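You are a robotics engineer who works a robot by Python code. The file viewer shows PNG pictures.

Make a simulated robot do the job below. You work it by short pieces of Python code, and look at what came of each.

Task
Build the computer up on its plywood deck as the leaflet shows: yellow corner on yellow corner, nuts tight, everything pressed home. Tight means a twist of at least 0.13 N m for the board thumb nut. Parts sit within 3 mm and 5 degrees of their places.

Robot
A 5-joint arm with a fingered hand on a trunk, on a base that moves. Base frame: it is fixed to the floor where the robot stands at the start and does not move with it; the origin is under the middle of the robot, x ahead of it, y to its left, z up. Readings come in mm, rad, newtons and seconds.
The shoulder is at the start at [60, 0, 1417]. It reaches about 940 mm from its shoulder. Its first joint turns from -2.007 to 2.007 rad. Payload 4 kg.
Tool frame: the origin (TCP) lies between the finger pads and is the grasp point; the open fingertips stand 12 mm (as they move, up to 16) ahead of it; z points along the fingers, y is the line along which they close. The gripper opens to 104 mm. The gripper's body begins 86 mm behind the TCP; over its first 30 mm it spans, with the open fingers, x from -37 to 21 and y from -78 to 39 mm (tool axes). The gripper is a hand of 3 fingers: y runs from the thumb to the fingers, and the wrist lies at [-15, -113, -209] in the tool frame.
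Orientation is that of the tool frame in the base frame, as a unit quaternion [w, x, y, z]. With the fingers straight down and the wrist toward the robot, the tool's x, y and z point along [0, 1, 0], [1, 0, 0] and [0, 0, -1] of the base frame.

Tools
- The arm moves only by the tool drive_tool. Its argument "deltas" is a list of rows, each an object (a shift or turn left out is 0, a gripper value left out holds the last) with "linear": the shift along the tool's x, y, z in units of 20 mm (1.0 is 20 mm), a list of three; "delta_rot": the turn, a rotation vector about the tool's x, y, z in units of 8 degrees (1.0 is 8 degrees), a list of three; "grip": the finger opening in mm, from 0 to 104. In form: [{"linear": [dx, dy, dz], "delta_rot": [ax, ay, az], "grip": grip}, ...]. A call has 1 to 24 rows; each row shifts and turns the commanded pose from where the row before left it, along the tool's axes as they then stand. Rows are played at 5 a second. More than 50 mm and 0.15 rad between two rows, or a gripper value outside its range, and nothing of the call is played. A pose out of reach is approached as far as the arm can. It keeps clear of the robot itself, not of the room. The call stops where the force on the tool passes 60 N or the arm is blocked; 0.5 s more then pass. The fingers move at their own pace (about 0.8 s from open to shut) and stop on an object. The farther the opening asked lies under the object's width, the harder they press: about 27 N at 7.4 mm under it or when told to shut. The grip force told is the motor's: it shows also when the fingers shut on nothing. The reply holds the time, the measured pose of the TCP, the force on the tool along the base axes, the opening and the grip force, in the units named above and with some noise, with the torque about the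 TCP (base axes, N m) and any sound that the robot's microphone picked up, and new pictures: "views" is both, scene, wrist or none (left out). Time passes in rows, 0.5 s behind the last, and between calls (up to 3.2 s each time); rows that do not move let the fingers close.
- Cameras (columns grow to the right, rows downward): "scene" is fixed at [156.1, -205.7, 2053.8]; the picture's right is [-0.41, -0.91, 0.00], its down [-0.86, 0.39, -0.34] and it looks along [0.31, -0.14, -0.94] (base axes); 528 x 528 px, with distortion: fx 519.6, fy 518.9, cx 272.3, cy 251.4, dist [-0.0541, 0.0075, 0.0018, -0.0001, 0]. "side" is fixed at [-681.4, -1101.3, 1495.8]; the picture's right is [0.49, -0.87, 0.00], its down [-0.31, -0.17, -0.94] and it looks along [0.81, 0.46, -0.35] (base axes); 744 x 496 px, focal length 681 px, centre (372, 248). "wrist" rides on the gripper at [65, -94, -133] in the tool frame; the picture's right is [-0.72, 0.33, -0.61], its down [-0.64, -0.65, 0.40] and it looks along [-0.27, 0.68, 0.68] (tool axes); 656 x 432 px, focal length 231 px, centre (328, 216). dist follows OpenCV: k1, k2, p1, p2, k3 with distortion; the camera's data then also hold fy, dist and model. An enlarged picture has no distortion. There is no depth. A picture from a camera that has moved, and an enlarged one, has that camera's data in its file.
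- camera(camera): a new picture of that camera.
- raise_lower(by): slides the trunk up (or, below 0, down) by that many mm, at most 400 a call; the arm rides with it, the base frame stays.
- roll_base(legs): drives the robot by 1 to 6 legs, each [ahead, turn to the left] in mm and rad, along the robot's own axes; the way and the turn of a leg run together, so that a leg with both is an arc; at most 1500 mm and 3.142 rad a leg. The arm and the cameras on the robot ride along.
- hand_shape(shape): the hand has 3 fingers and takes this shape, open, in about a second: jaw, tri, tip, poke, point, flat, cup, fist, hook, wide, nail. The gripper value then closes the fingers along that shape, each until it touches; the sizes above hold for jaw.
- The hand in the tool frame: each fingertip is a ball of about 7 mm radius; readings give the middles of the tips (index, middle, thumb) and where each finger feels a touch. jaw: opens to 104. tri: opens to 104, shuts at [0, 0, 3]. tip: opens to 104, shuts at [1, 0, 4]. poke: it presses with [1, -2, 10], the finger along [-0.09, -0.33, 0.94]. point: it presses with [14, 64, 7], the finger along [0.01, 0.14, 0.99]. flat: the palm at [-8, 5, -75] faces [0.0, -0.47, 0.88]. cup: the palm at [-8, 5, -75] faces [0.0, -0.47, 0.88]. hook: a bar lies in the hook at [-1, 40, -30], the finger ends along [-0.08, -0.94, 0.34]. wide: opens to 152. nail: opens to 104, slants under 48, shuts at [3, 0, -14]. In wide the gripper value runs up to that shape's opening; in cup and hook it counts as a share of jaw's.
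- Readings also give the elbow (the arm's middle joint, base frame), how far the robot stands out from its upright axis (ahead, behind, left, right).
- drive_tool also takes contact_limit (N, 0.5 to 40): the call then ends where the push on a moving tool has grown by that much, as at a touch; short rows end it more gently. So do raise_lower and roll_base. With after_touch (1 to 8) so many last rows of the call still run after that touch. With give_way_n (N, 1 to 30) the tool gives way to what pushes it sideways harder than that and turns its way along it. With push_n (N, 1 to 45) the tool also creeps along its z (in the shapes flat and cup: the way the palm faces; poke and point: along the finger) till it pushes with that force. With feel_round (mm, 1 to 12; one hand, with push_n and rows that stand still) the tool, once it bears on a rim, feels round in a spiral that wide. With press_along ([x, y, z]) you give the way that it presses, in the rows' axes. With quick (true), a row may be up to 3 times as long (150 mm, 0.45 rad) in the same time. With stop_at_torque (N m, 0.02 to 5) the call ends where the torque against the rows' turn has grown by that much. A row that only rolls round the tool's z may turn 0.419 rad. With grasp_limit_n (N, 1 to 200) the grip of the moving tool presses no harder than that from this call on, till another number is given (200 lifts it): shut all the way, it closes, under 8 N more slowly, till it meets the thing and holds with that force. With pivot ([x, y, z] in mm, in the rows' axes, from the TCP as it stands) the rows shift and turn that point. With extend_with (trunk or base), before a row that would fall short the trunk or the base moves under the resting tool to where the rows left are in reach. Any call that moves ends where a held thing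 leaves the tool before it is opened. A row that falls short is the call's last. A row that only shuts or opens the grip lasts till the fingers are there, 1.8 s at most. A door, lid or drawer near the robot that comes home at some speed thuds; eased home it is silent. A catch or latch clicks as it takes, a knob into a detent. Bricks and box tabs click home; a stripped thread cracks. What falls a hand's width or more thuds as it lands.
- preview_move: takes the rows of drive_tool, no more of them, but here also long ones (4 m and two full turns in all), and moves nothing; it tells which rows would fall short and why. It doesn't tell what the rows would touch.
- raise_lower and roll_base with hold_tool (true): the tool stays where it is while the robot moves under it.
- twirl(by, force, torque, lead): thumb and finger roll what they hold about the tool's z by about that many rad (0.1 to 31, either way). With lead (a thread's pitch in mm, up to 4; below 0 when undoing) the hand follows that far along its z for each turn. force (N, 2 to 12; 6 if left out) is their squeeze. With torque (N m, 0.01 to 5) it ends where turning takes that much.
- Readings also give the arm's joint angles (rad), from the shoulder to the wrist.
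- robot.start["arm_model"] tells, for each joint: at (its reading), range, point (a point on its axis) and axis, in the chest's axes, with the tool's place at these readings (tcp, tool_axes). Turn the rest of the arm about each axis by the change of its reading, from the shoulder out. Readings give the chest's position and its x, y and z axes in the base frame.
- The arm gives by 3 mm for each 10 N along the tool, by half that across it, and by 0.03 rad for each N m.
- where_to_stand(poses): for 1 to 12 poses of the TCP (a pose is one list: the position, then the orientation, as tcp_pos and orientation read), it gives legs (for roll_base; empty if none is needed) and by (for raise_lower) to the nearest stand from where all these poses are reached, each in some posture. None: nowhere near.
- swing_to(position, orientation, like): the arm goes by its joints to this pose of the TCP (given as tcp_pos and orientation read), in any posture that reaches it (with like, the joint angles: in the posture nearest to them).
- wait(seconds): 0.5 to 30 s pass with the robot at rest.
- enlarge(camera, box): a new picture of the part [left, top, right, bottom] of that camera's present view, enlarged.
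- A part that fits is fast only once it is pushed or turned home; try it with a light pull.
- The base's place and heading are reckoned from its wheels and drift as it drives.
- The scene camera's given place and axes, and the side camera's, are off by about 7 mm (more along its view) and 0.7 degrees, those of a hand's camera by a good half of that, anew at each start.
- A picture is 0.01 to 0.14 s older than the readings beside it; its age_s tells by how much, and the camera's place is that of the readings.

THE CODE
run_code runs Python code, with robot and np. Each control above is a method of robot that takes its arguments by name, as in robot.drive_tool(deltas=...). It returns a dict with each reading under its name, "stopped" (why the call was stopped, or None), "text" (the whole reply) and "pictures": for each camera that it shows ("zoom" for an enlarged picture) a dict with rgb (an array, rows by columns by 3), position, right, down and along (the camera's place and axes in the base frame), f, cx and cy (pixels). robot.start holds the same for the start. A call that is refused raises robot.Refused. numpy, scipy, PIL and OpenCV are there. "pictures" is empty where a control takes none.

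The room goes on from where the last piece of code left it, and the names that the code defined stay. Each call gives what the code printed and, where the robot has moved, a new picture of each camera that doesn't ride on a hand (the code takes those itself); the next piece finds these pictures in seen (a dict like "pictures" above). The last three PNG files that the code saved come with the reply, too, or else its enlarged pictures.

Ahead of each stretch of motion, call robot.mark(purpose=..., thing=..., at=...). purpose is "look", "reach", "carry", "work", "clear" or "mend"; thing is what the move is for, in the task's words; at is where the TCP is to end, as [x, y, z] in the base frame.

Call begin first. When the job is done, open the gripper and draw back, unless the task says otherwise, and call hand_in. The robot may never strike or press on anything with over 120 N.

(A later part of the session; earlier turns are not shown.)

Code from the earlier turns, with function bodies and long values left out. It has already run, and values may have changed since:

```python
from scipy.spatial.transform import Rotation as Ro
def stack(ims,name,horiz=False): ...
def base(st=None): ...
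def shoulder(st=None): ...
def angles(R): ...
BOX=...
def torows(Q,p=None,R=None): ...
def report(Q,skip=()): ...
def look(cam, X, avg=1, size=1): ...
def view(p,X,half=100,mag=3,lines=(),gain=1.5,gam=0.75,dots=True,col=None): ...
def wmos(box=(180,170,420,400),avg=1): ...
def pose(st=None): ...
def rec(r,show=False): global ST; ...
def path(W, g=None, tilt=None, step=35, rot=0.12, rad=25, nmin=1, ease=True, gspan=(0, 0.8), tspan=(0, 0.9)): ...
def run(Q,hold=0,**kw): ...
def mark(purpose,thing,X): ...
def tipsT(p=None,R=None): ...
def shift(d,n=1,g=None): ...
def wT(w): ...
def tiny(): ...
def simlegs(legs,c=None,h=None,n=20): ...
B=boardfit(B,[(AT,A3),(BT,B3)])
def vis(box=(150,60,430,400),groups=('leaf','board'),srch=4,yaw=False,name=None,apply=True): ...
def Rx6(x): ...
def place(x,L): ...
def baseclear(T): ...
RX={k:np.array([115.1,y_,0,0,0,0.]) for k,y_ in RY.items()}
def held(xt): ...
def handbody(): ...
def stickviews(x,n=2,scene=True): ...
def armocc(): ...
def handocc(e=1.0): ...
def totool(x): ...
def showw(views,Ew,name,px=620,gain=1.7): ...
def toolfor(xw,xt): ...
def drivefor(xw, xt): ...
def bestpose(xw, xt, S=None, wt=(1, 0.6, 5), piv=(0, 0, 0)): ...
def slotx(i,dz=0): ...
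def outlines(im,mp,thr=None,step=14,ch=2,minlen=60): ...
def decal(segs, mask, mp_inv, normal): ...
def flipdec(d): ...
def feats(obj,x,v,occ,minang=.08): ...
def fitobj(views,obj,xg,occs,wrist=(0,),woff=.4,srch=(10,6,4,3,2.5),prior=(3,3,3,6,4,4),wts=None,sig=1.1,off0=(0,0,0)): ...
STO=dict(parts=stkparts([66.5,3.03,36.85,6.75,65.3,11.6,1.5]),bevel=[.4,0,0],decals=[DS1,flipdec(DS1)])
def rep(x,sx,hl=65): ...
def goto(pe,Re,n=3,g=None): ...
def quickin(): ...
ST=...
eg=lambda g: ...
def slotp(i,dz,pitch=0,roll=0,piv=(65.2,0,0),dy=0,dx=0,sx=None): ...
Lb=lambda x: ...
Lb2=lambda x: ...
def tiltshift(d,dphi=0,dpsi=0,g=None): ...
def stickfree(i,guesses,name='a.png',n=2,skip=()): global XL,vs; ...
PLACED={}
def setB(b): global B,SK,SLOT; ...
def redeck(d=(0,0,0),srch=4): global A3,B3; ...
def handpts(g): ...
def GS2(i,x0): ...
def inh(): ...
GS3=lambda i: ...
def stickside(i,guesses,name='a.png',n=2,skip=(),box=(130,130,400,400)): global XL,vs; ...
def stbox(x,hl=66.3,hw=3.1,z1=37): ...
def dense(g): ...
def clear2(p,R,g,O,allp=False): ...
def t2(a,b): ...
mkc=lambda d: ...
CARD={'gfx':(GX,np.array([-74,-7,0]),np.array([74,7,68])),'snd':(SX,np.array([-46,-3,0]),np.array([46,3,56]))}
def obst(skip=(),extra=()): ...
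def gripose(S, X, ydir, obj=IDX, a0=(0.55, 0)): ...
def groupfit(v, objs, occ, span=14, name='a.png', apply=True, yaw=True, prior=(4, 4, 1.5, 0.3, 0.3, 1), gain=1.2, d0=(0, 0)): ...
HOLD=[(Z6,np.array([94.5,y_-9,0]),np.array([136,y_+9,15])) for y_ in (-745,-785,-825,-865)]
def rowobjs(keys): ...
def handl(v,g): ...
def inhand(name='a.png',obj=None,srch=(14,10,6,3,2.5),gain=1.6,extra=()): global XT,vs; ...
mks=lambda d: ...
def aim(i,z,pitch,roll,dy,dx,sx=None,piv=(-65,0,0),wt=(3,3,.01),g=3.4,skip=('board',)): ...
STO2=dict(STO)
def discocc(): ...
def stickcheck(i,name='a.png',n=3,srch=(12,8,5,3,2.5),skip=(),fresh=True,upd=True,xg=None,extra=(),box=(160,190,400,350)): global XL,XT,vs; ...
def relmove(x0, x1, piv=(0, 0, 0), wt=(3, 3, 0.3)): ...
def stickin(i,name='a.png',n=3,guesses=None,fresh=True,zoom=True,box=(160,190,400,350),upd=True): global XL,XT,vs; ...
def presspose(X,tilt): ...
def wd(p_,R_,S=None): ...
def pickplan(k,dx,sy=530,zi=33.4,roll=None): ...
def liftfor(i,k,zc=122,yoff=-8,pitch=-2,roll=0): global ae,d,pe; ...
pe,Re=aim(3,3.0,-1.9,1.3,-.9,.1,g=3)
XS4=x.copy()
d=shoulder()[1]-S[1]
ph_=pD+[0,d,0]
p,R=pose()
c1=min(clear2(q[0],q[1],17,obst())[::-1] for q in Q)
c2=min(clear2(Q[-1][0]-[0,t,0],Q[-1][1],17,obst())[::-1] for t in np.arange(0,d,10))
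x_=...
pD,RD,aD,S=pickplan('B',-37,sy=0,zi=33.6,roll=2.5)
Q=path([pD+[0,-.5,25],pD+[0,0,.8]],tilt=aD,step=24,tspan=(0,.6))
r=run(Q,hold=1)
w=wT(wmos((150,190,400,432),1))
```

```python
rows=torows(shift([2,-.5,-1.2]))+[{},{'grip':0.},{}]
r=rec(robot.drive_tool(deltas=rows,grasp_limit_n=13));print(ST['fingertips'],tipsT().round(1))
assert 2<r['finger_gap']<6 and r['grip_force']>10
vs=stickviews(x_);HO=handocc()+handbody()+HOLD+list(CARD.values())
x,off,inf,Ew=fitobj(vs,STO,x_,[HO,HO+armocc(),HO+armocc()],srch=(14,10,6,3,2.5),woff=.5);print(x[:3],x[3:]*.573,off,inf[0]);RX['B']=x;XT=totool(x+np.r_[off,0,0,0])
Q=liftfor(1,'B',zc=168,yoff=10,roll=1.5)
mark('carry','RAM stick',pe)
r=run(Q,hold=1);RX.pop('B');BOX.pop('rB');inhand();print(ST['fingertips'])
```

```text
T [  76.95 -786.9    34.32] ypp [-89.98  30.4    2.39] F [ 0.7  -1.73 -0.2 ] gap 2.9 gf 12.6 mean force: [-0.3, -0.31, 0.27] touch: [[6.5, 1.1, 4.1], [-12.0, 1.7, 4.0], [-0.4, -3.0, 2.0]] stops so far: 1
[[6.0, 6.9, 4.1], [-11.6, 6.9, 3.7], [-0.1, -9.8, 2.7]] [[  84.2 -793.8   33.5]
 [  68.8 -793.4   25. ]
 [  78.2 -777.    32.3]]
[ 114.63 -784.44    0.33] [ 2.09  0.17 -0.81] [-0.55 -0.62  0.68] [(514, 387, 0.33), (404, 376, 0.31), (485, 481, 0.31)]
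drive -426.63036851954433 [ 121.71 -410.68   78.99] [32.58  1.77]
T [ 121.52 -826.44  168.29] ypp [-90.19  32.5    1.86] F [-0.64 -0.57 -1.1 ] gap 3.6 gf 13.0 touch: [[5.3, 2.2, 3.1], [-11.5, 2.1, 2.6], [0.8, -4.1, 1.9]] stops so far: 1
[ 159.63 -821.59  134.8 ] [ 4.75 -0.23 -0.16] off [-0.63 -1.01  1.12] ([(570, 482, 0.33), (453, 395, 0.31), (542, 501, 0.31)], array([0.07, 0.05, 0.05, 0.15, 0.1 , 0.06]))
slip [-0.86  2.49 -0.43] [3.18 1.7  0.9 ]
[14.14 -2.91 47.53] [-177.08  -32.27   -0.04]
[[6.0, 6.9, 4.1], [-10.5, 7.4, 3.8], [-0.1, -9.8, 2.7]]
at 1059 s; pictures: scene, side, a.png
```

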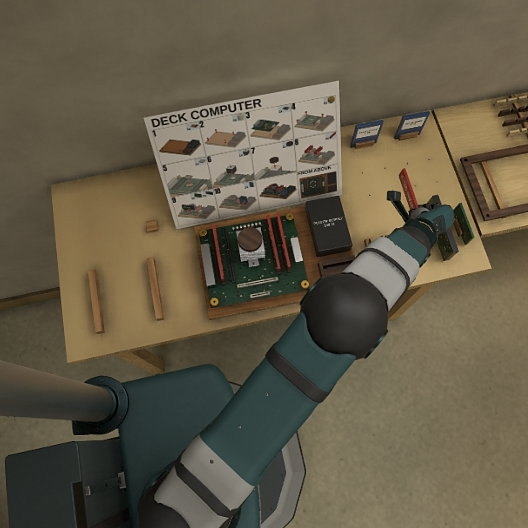

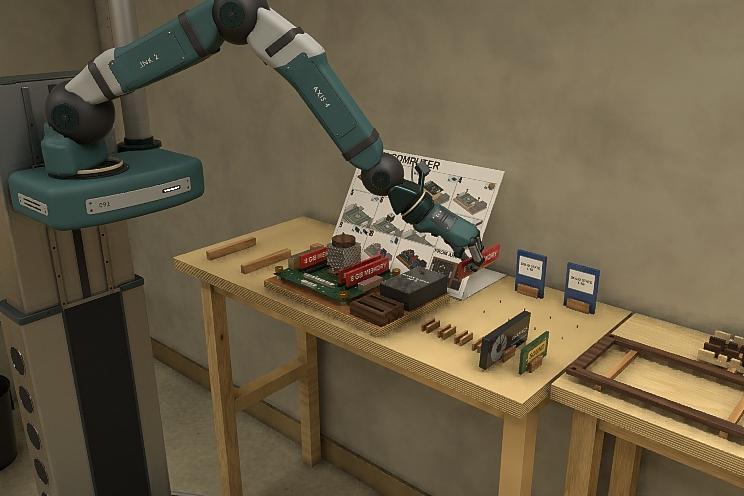

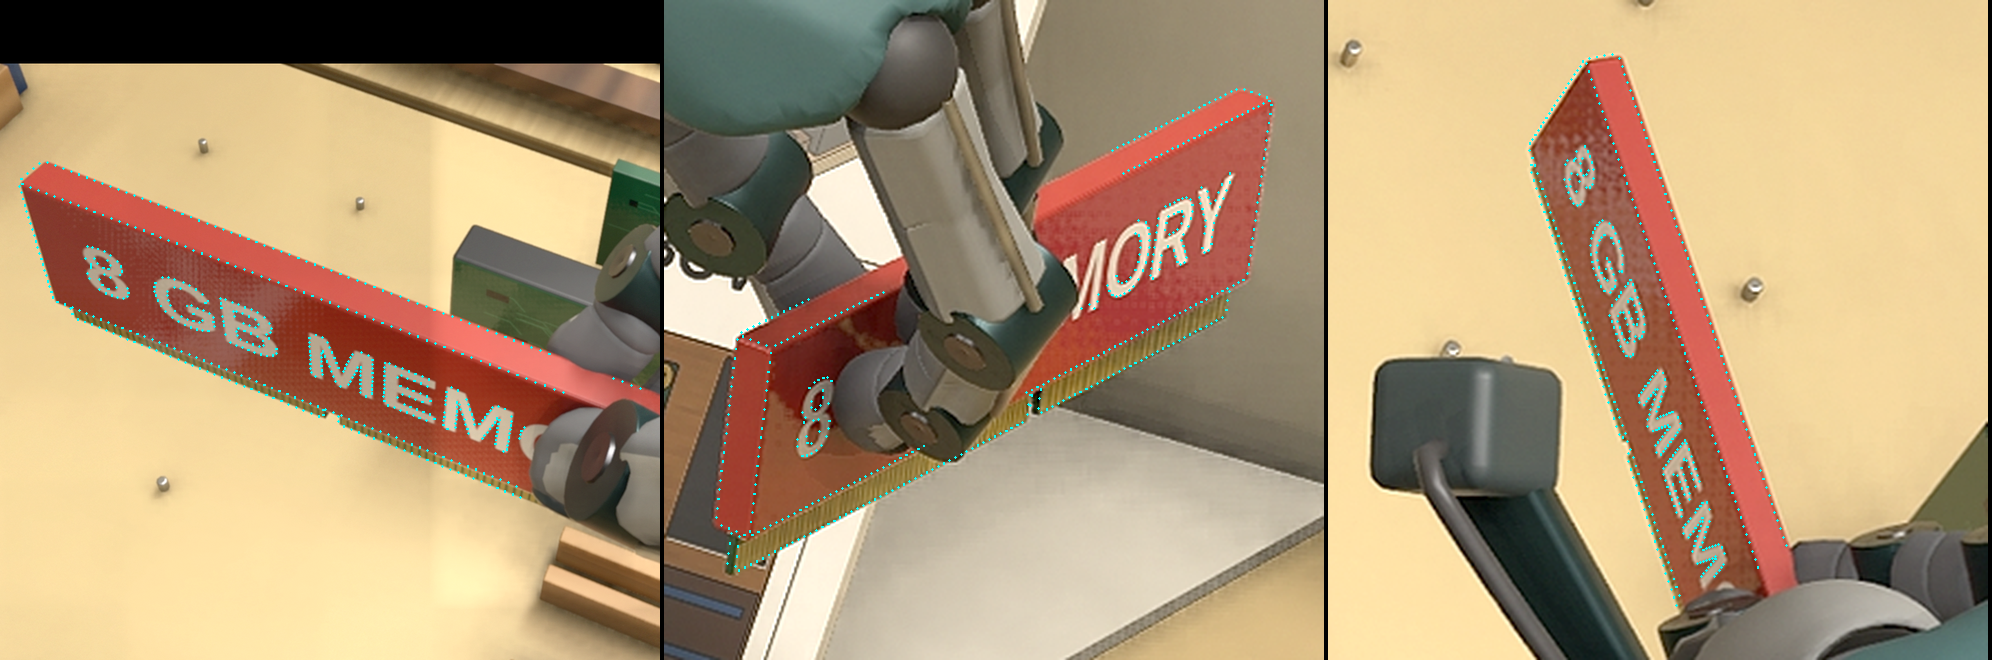

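```python
xw=slotp(1,4.5,-1.8,2.2,piv=(0,0,0),dy=0,dx=.3);d,Sn=drivefor(xw,XT);pe,Re,ae,er=bestpose(xw,XT,Sn);print(d,Sn,pe,np.degrees(ae),'stick after drive',held(XT)[:3]+[0,-d,0],np.degrees(base()[1]))
print(clear2(pe-[0,0,6],Re,3,obst(('board',)),True),baseclear(simlegs([[d,0]])))
p,R=pose();c=min(clear2(p+[0,t,0],R,3.4,obst())[::-1] for t in np.arange(0,-d+12,10));print(c);assert c[0][0]>12
r=rec(robot.roll_base(legs=[[round(d,1),0]]))
q=vis((100,0,560,432),srch=18,yaw=True);q=vis((100,0,560,432),srch=4,yaw=True)
x=stickcheck(1,srch=(16,10,6,3,2.5));print(ST['fingertips'])
```

```text
-452.0466731662676 [-321.53  166.54  443.49] [ 121.71 -411.15   78.58] [34.07 -0.7 ] stick after drive [ 159.   -370.55  135.92] -90.05777211240596
[('s1', (2.5, 15)), ('hs', (2.7, 2)), ('disc', (14.6, 2))] {'legL': 54, 'legR': 539, 'bin': 164, 'wall': 442}
((37.1, 7), 'disc')
T [ 126.71 -366.29  166.85] ypp [-89.82  32.36   1.9 ] F [-0.45  0.45 -0.3 ] gap 2.3 gf 12.8 touch: [[5.6, 2.6, 4.0], [-10.6, 1.6, 3.8], [0.1, -3.1, 3.1]] stops so far: 1
n 217 inl 217 med px 0.43 sd [0.13 0.1  0.16] [0.02 0.03 0.02]
moved [-5.   -3.52  0.24] [-0.23 -0.18 -0.2 ] S [-322.46  167.71  443.72]
n 217 inl 217 med px 0.43 sd [0.13 0.1  0.16] [0.02 0.03 0.02]
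moved [-0. -0.  0.] [-0.23 -0.18  0.  ] S [-322.46  167.71  443.72]
centre [-2.15 44.42 91.97] front [-67.05  41.01  90.8 ] rear [62.75 47.84 93.15] rot [ 3.79 -0.94  3.04] woff [ 0.35 -0.1   0.08] ([(552, 483, 0.3), (660, 628, 0.31), (64, 59, 0.12)], array([0.11, 0.11, 0.07, 0.16, 0.11, 0.07])) moved [-0.21  0.59 -0.06 -1.79 -1.56  2.54]
[[6.0, 6.9, 4.1], [-10.5, 7.4, 3.8], [0.0, -9.0, 2.0]]
at 1062 s; pictures: scene, side, a.png
```

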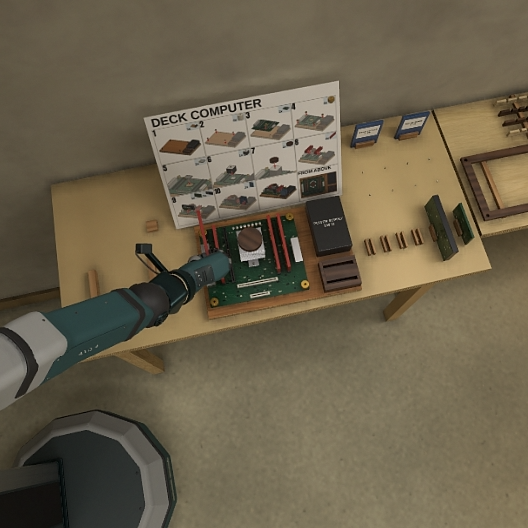

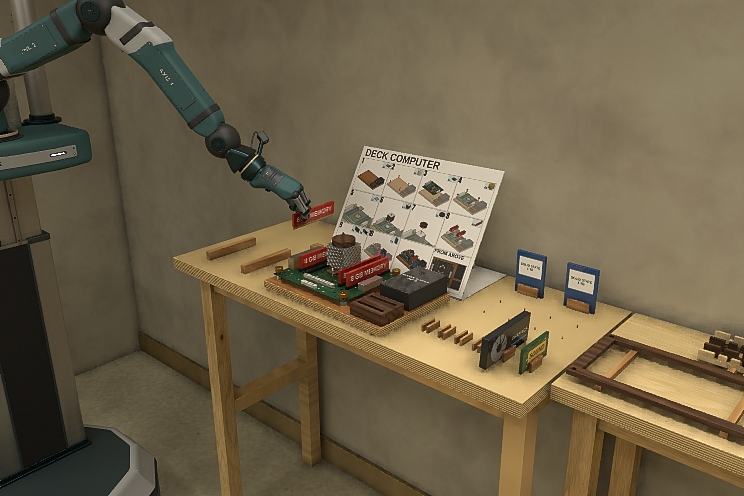

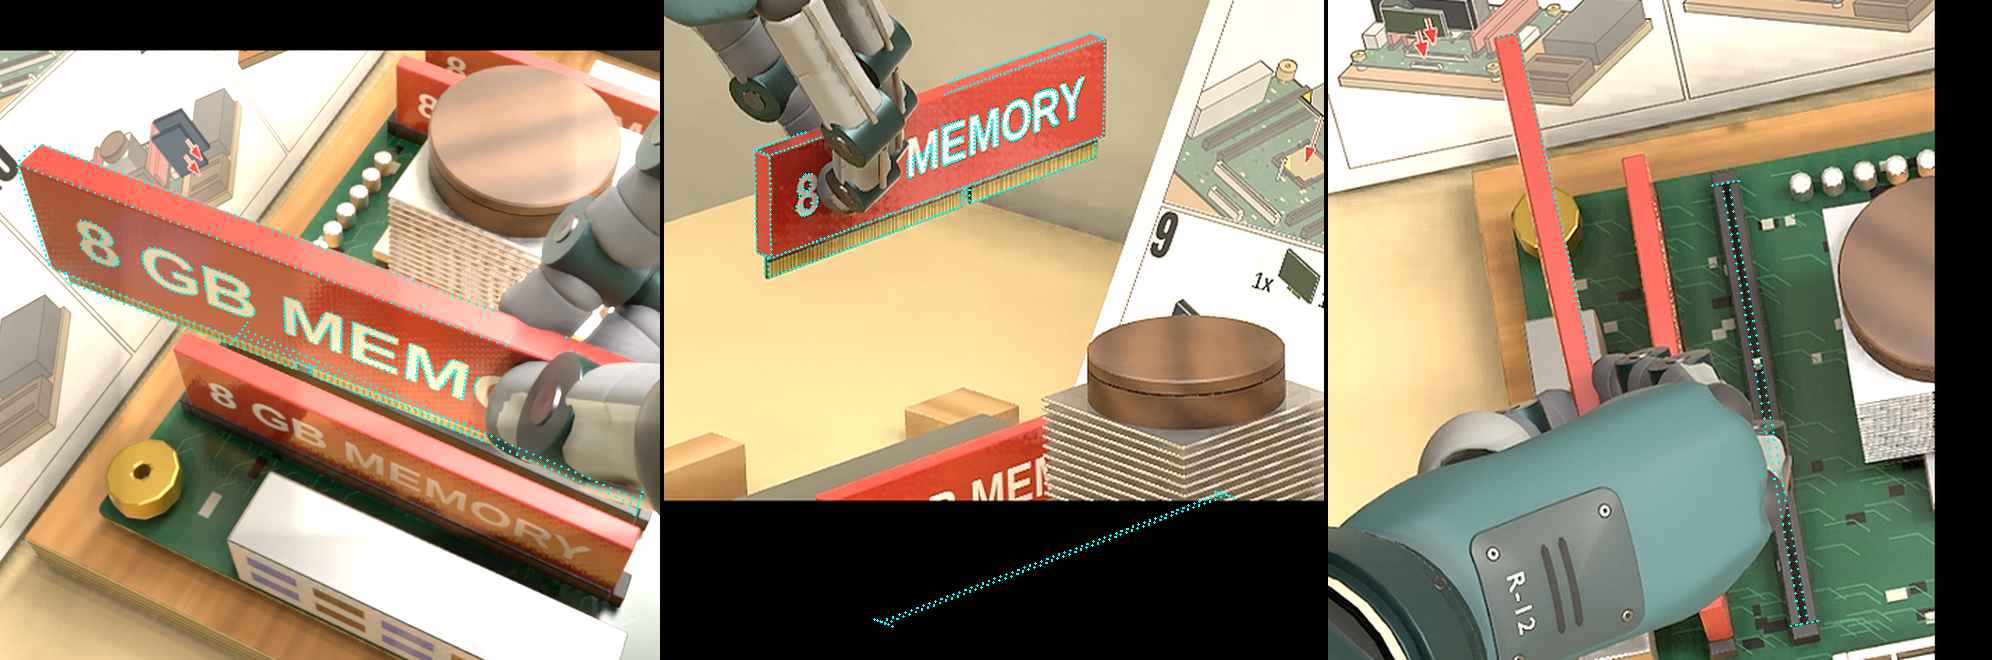

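```python
pe,Re=aim(1,3.0,-2.8,2.2,-.9,.2,g=3)
ae=angles(Re)[1:];p,R=pose();Q=path([pe+[-3,2,52],pe+[-1,-.5,22],pe],tilt=ae,step=20,rad=14,tspan=(0,.6));c=[clear2(q[0],q[1],3,obst(('board',))) for q in Q];print(c)
for q in Q:
    x_=np.r_[q[0]+q[1]@XT[0],Ro.from_matrix(q[1]@XT[1]).as_rotvec()*100];print(*rep(x_,slotx(1))[2:6])
tiny()
```

```text
tool [ 121.6  -411.93   80.23] [34.2   0.35] left [ 0.   -0.    0.73] [('hs', (2.4, 2)), ('s1', (4.0, 41)), ('disc', (14.1, 2))]
[('disc', (60.0, 9)), ('hs', (45.0, 35)), ('disc', (28.9, 0)), ('hs', (13.9, 0)), ('hs', (4.0, 1)), ('hs', (2.6, 30)), ('hs', (2.5, 2))]
front [-67.33  33.52  84.1 ] rear [62.51 39.34 86.74]
front [-67.58  19.74  71.7 ] rear [62.3  23.5  75.82]
front [-67.68   6.45  58.69] rear [62.18  8.26 64.49]
front [-66.91   0.06  41.56] rear [62.92  1.13 47.98]
front [-65.76  -1.    23.22] rear [64.08  0.13 29.64]
front [-65.08  -0.96   9.43] rear [64.76  0.27 15.86]
front [-64.79  -0.82   3.  ] rear [65.04  0.47  9.42]
at 1062 s; pictures: t.png
```

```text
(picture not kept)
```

```python
pe,Re=aim(1,3.2,-3.1,1.6,-.7,.2,g=3)
ae=angles(Re)[1:];Q=path([pe+[-4,3,54],pe+[-1.5,.3,22],pe],tilt=ae,step=18,rad=14,tspan=(0,.6))
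r=run(Q,hold=2);print(ST['fingertips']);x=stickcheck(1)
sx=slotx(1);stack([view(vs[1],place(sx,[-62,0,2]),36,9,gain=2.8),view(vs[0],place(sx,[30,0,10]),325,1,gain=2.4)],'b.png',True)
```

```text
tool [ 121.44 -411.3    80.59] [34.51 -0.25] left [ 0.   -0.    0.88] [('hs', (3.0, 2)), ('s1', (3.4, 41)), ('disc', (14.8, 2))]
T [ 121.96 -413.2    81.64] ypp [-92.38  34.52  -0.29] F [-1.3  -0.04 -0.5 ] gap 2.3 gf 12.7 mean force: [0.26, 0.06, -0.27] touch: [[5.7, 2.0, 3.8], [-12.0, 1.5, 4.1], [-0.5, -3.8, 2.9]] stops so far: 1
[[6.0, 6.9, 4.1], [-10.5, 7.4, 3.8], [0.0, -9.0, 2.0]]
centre [ 0.41 -0.82  6.85] front [-64.47  -2.02   3.18] rear [65.3   0.38 10.52] rot [ 1.72 -3.22  1.11] woff [ 0.66 -0.96  0.73] ([(549, 450, 0.32), (187, 159, 0.5), (64, 57, 0.48)], array([0.16, 0.12, 0.16, 0.17, 0.21, 0.12])) moved [-0.24  0.91 -0.94  0.32 -0.18  0.63]
at 1064 s; pictures: scene, side, a.png, b.png
```

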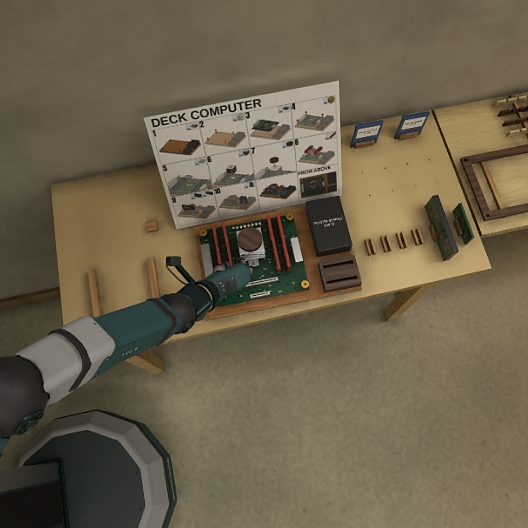

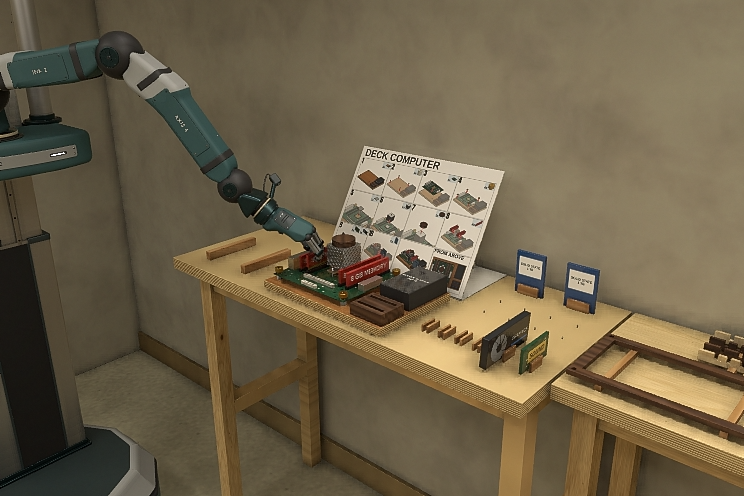

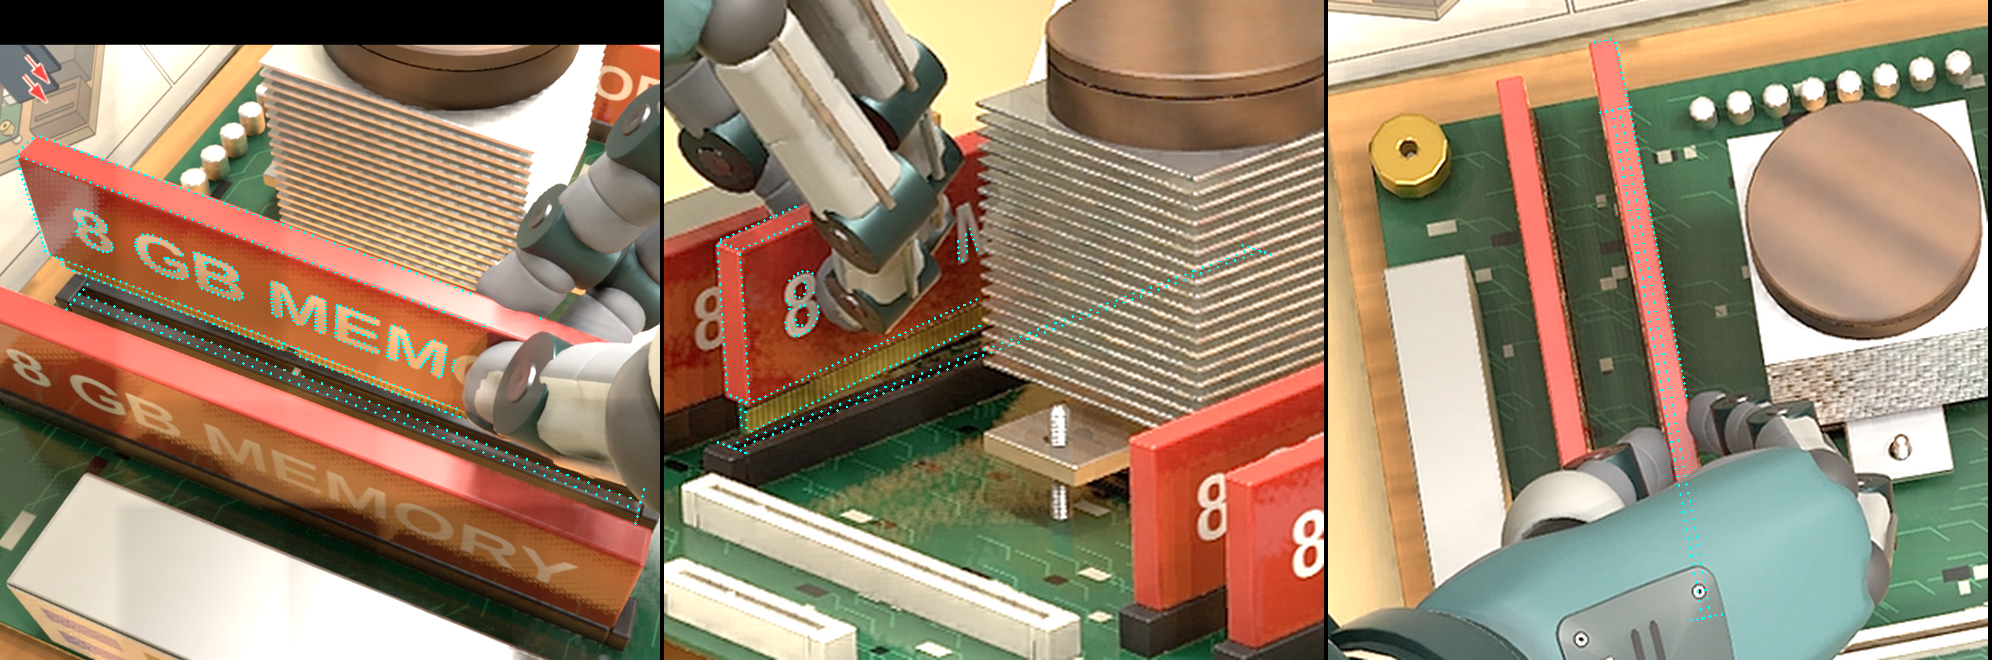

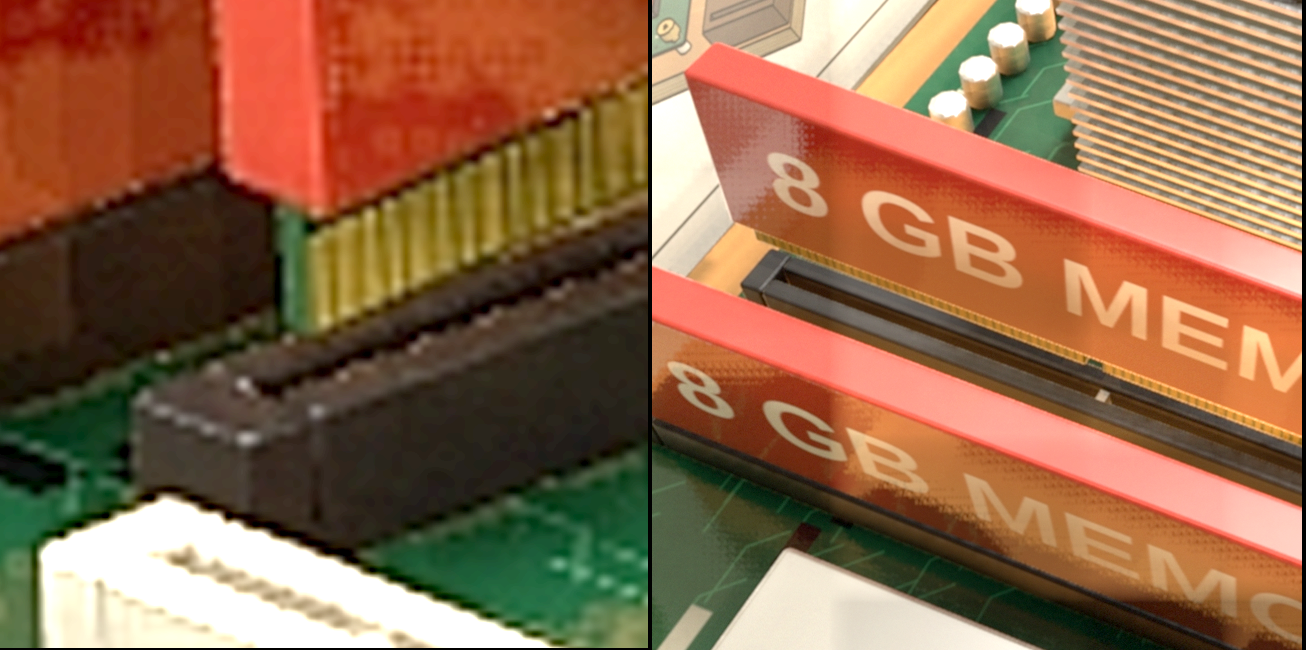

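```python
Q=shift([-.2,.6,-2.5])+shift([-.3,1.0,-4.6])+shift([-.3,1.5,-4.8])+shift([-.3,2.0,-4.8])+shift([-.3,2.4,-4.8])+shift([-.3,2.8,-4.8])
r=run(Q,hold=2);print(ST['fingertips']);x=stickin(1,zoom=False,guesses=[held(XT)]+[slotp(1,dz,pit,0,piv=(-65,0,0),dy=0,dx=.2)+[0,0,0,0,0,yw] for dz,pit in ((0,-2),(-1,-3)) for yw in (0,1.5)])
def zoom2(): sx=slotx(1);stack([view(vs[1],place(sx,[-62,0,2]),36,9,gain=2.8),view(vs[0],place(sx,[30,0,10]),325,1,gain=2.4)],'b.png',True)
zoom2()
```

```text
T [ 121.39 -409.75   76.77] ypp [-92.34  34.58  -0.23] F [0.78 0.19 0.2 ] gap 2.3 gf 12.9 mean force: [-0.32, -0.45, 0.33] touch: [[5.5, 1.9, 3.3], [-12.0, 2.0, 3.7], [-0.6, -4.8, 1.4]] stops so far: 1
[[5.7, 6.2, 3.4], [-10.5, 7.4, 3.8], [-1.1, -10.1, 2.7]]
centre [0.01 0.42 2.81] front [-64.82  -0.15  -1.86] rear [64.84  0.99  7.49] rot [-1.66 -4.13  0.44] [ 0.79 -0.59  0.66] [(512, 418, 0.32), (194, 183, 0.48), (111, 106, 0.3)]
at 1065 s; pictures: scene, side, a.png, b.png
```

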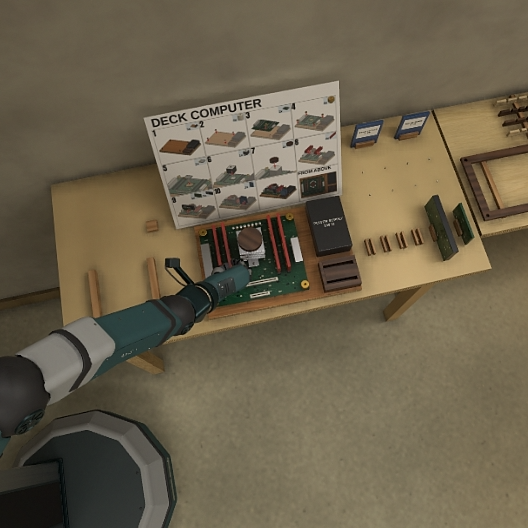

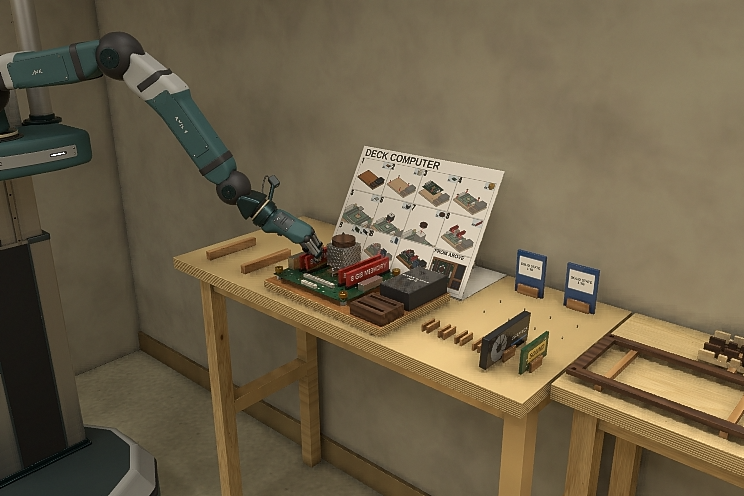

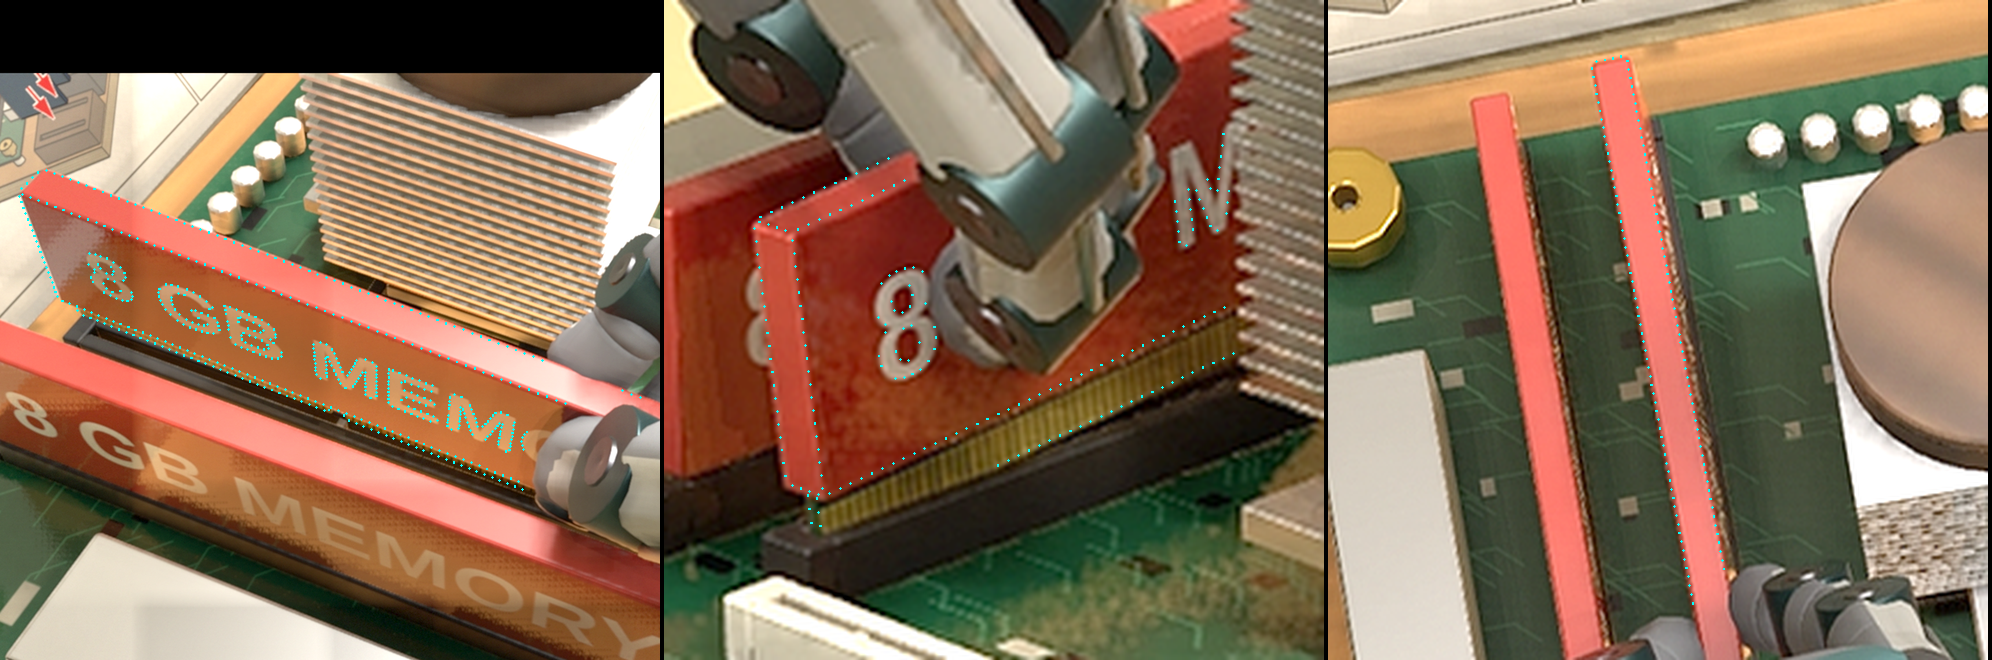

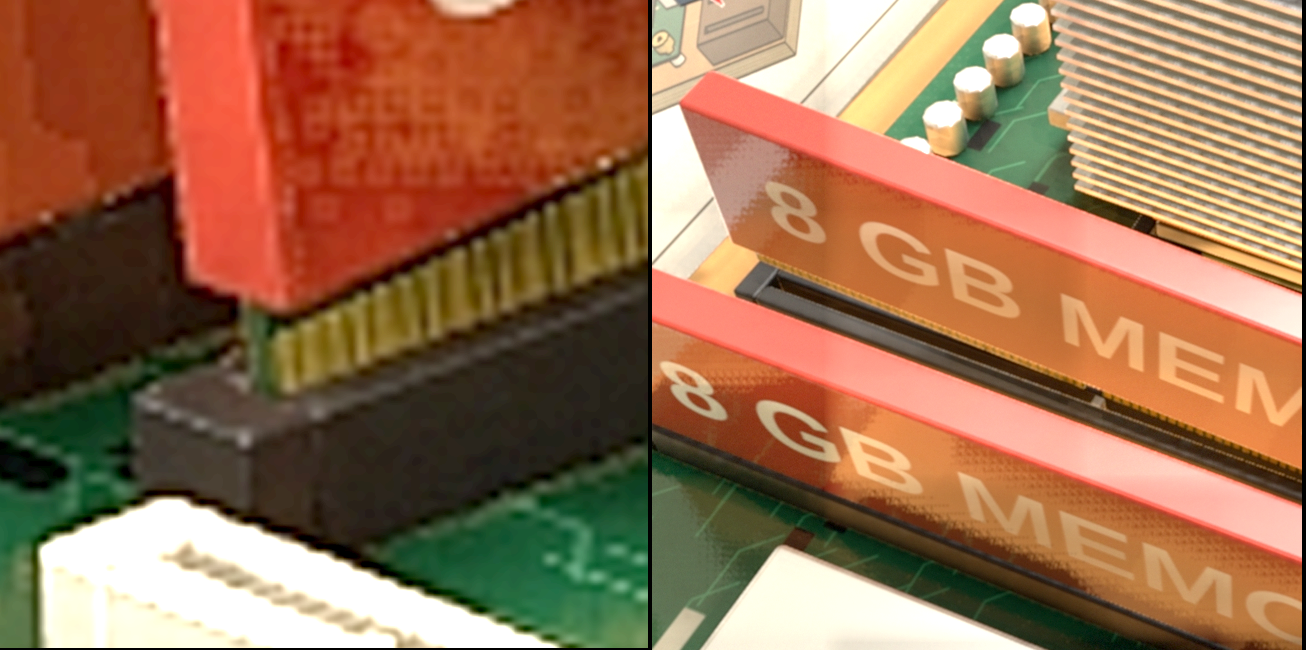

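```python
mark('work','RAM stick',pose()[0]-[0,0,6]);p,R=pose()
pe,Re,ae,er=relmove(XL,slotp(1,-3.6,-1.4,0.3,piv=(-65,0,0),dy=-.4,dx=-.4),piv=(-65,0,0));print(pe-p,np.degrees(ae),er,clear2(pe,Re,2,obst(('board',)),True))
r=run(goto(pe,Re,4),hold=2);print(ST['fingertips']);x=stickin(1,zoom=False);zoom2()
```

```text
[ 1.11 -0.91 -3.08] [31.84  1.65] [ 0.01 -0.01  1.54] [('hs', (2.0, 2)), ('s1', (3.3, 41)), ('disc', (13.9, 2))]
T [ 123.23 -410.42   75.58] ypp [-91.24  32.07   1.33] F [-1.33 -0.75  3.6 ] gap 2.3 gf 13.1 mean force: [-0.16, -0.66, 4.05] touch: [[5.6, 2.2, 3.7], [-12.1, 2.3, 4.1], [-0.6, -4.5, 2.0]] stops so far: 1
[[5.7, 6.2, 3.4], [-10.5, 7.4, 3.8], [-1.1, -10.1, 2.7]]
centre [2.04 0.45 1.48] front [-62.84  -0.27  -2.45] rear [66.92  1.17  5.4 ] rot [-0.34 -3.46  0.62] [ 0.12 -0.45  0.38] [(507, 409, 0.48), (93, 68, 0.8), (67, 66, 0.47)]
at 1067 s; pictures: scene, side, a.png, b.png
```

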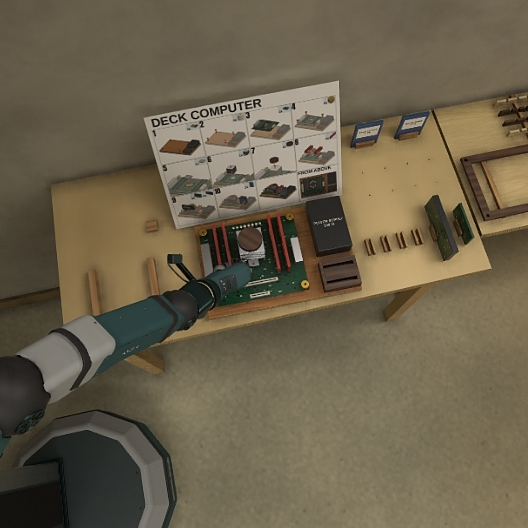

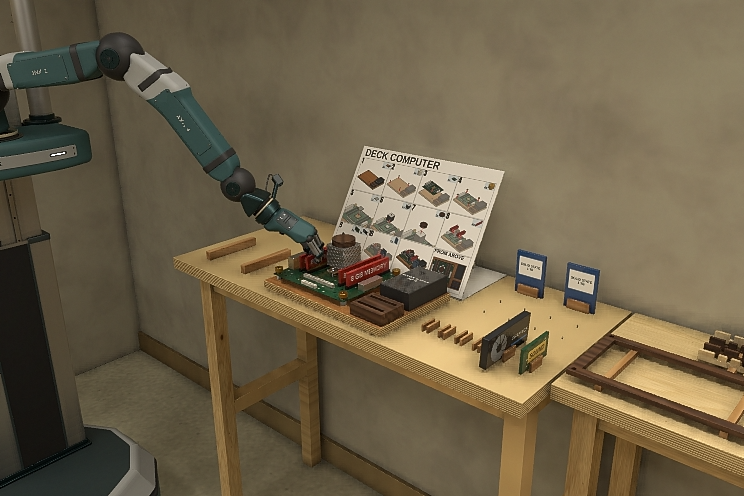

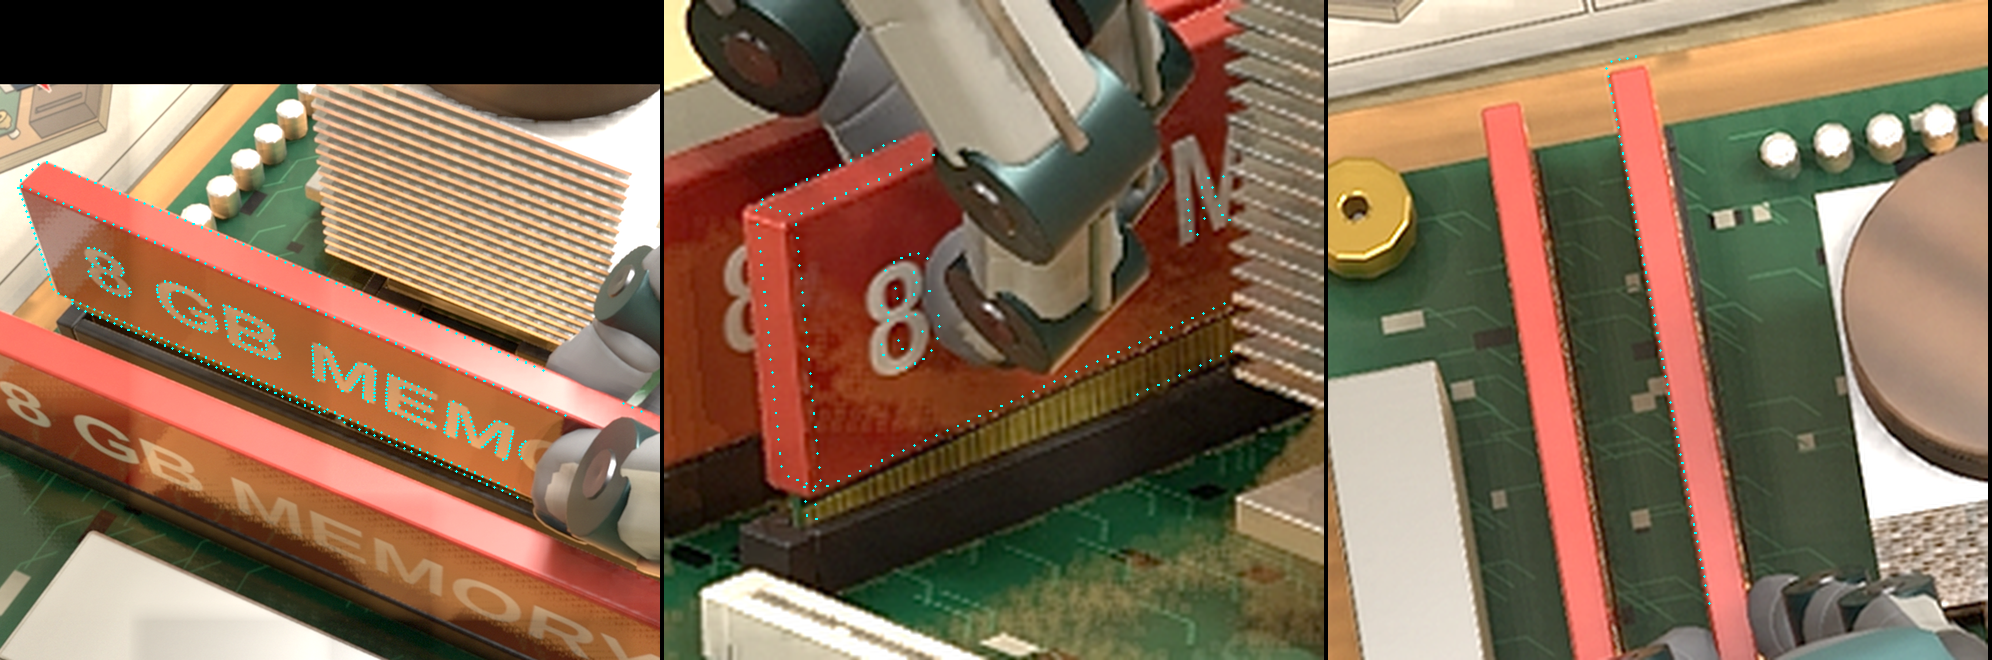

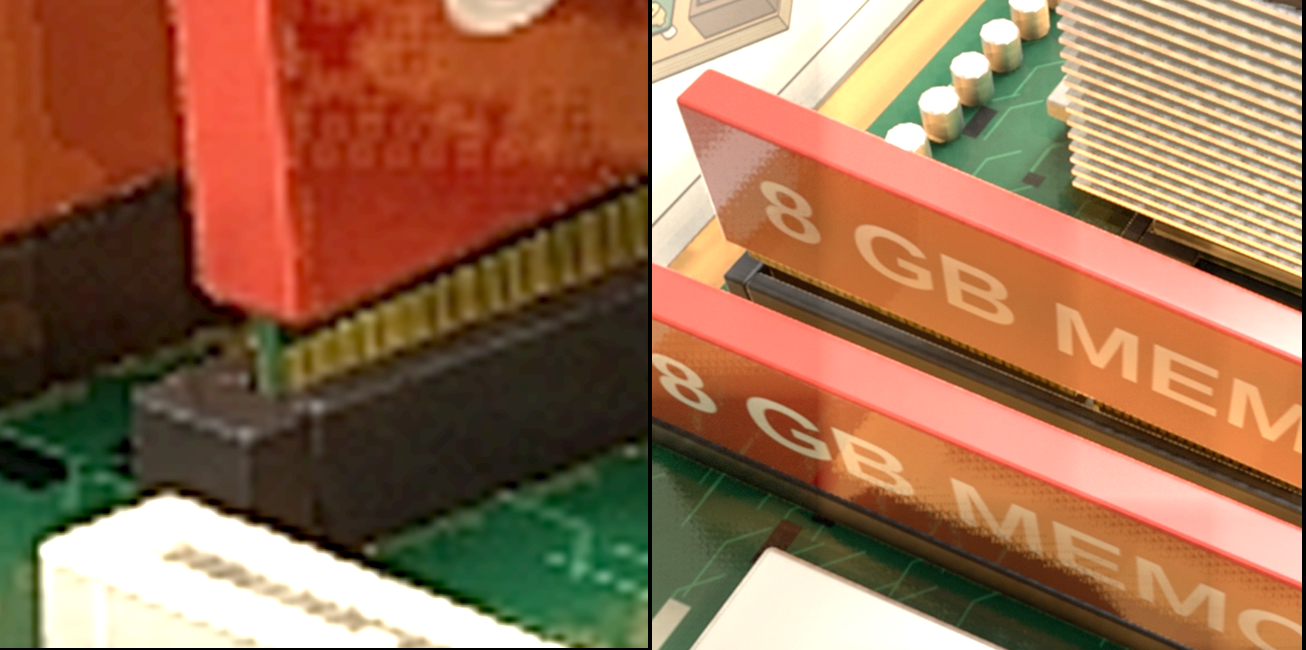

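```python
def stickin(i,name='a.png',n=3,guesses=None,fresh=True,zoom=False,box=(160,190,400,350),upd=True,woff=1.2):
    global vs,XT,XL
    sx=slotx(i)
    if fresh: c_=place(sx,[0,0,17]);vs=[wT(wmos(box,1)),look('side',c_,n),look('scene',c_,n)]
    O=obst(('table','deck','board','s%d'%(i+1)));HO=handocc()+handbody()+[(a,b-.3,c+.3) for a,b,c in O.values()]+discocc()+[(sx,[-70,-3.5,-7],[70,3.5,0])]
    occs=[HO,HO+armocc(),HO+armocc()];best=None
    for g_ in guesses or [slotp(i,dz,pit,0,piv=(0,0,0),dy=0,dx=.3) for dz,pit in ((2,-4),(.5,-1.5),(.8,-3),(-.5,-4),(-1,-1.5),(-2,-3),(-3,-1),(-6,0))]:
        ob=STO2 if len(feats(STO,g_,vs[2],occs[2])[0])<60 else STO
        x,off,inf,Ew=fitobj(vs,ob,g_,occs,srch=(14,8,4,3,2.5),woff=woff,prior=(1,1,3,6,4,2));sc=sum(a[1]*k for a,k in zip(inf[0],(1,2,2)))
        if best is None or sc>best[0]: best=(sc,x,off,inf,Ew)
    _,XL,off,inf,Ew=best;print(*rep(XL,sx),off,inf[0])
    if upd: XT=totool(XL)
    if name: showw(vs,Ew,name,px=660,gain=2)
    return XL
x=stickin(1,fresh=False)
```

```text
centre [0.52 1.2  0.31] front [-64.4    0.74  -2.8 ] rear [65.45  1.67  3.41] rot [ 0.58 -2.73  0.42] [ 1.22 -0.65  2.09] [(540, 429, 0.55), (169, 160, 0.35), (64, 64, 0.31)]
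at 1067 s; pictures: a.png
```

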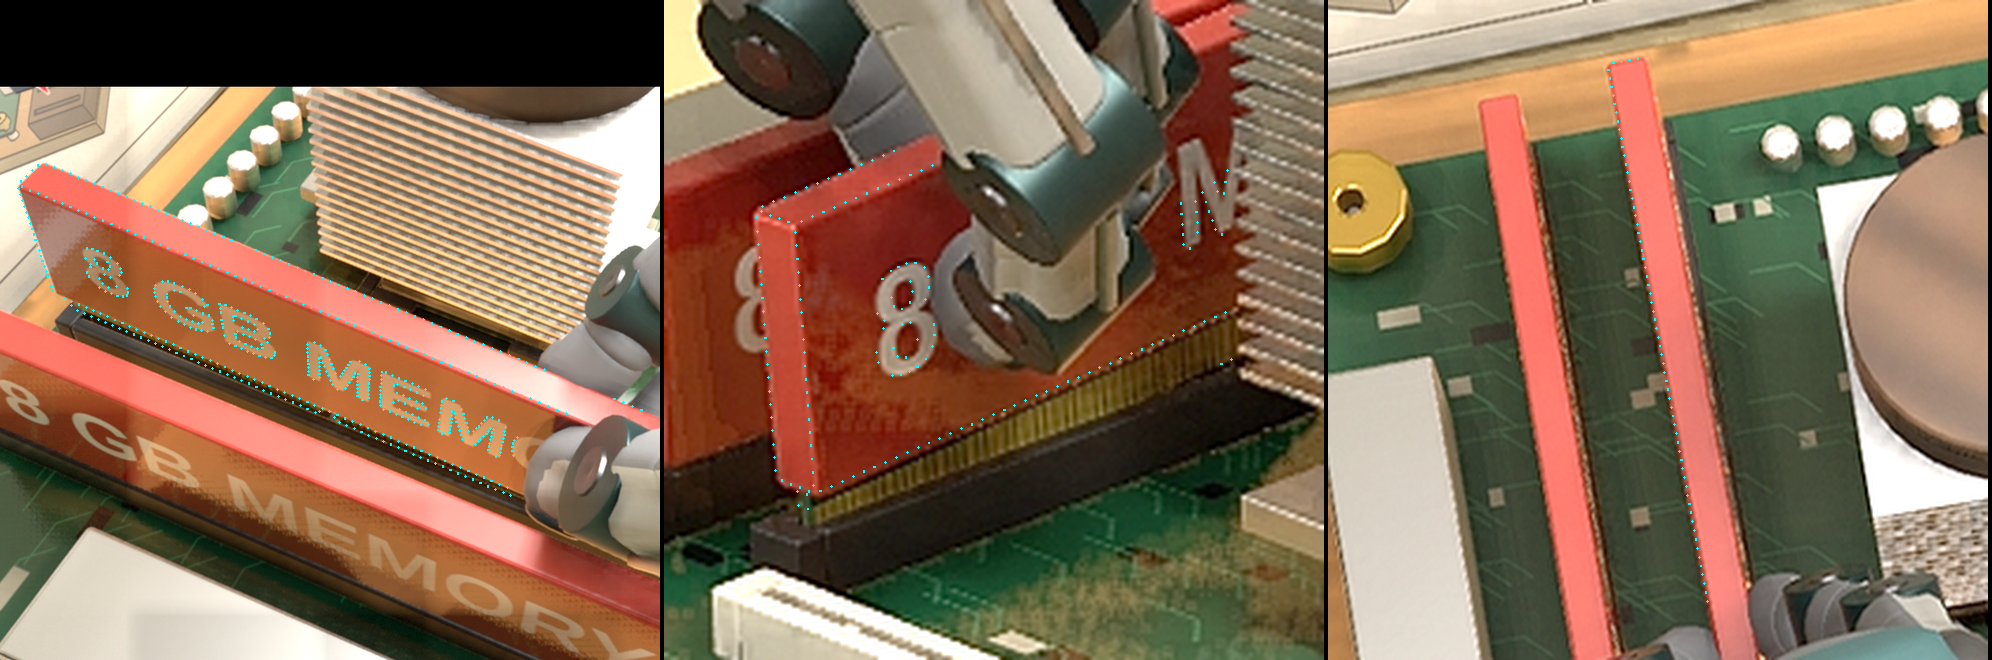

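```python
Q=tiltshift([-.6,0,-1],-.9,.3)+tiltshift([-.9,0,-2.5],-1.5,.5)+tiltshift([-1.1,0,-4],-1.8,.6)+tiltshift([-1.2,0,-5.2],-2,.7)
r=run(Q,hold=2);print(ST['fingertips']);x=stickin(1);zoom2()
```

```text
T [ 122.82 -410.58   70.04] ypp [-90.27  30.07   2.3 ] F [-1.15 -1.43  7.7 ] gap 2.1 gf 13.0 mean force: [-1.0, -1.3, 7.2] touch: [[5.5, 2.2, 3.8], [-11.5, 1.3, 4.4], [0.4, -5.0, 2.4]] stops so far: 1
[[5.7, 5.6, 3.3], [-10.5, 7.4, 3.8], [0.6, -10.6, 2.9]]
centre [ 0.77  1.26 -1.65] front [-64.12   1.01  -5.55] rear [65.65  1.51  2.24] rot [ 0.3  -3.44  0.23] [ 1.03 -0.56 -0.  ] [(502, 423, 0.5), (153, 144, 0.32), (65, 62, 0.32)]
at 1068 s; pictures: scene, side, a.png, b.png
```

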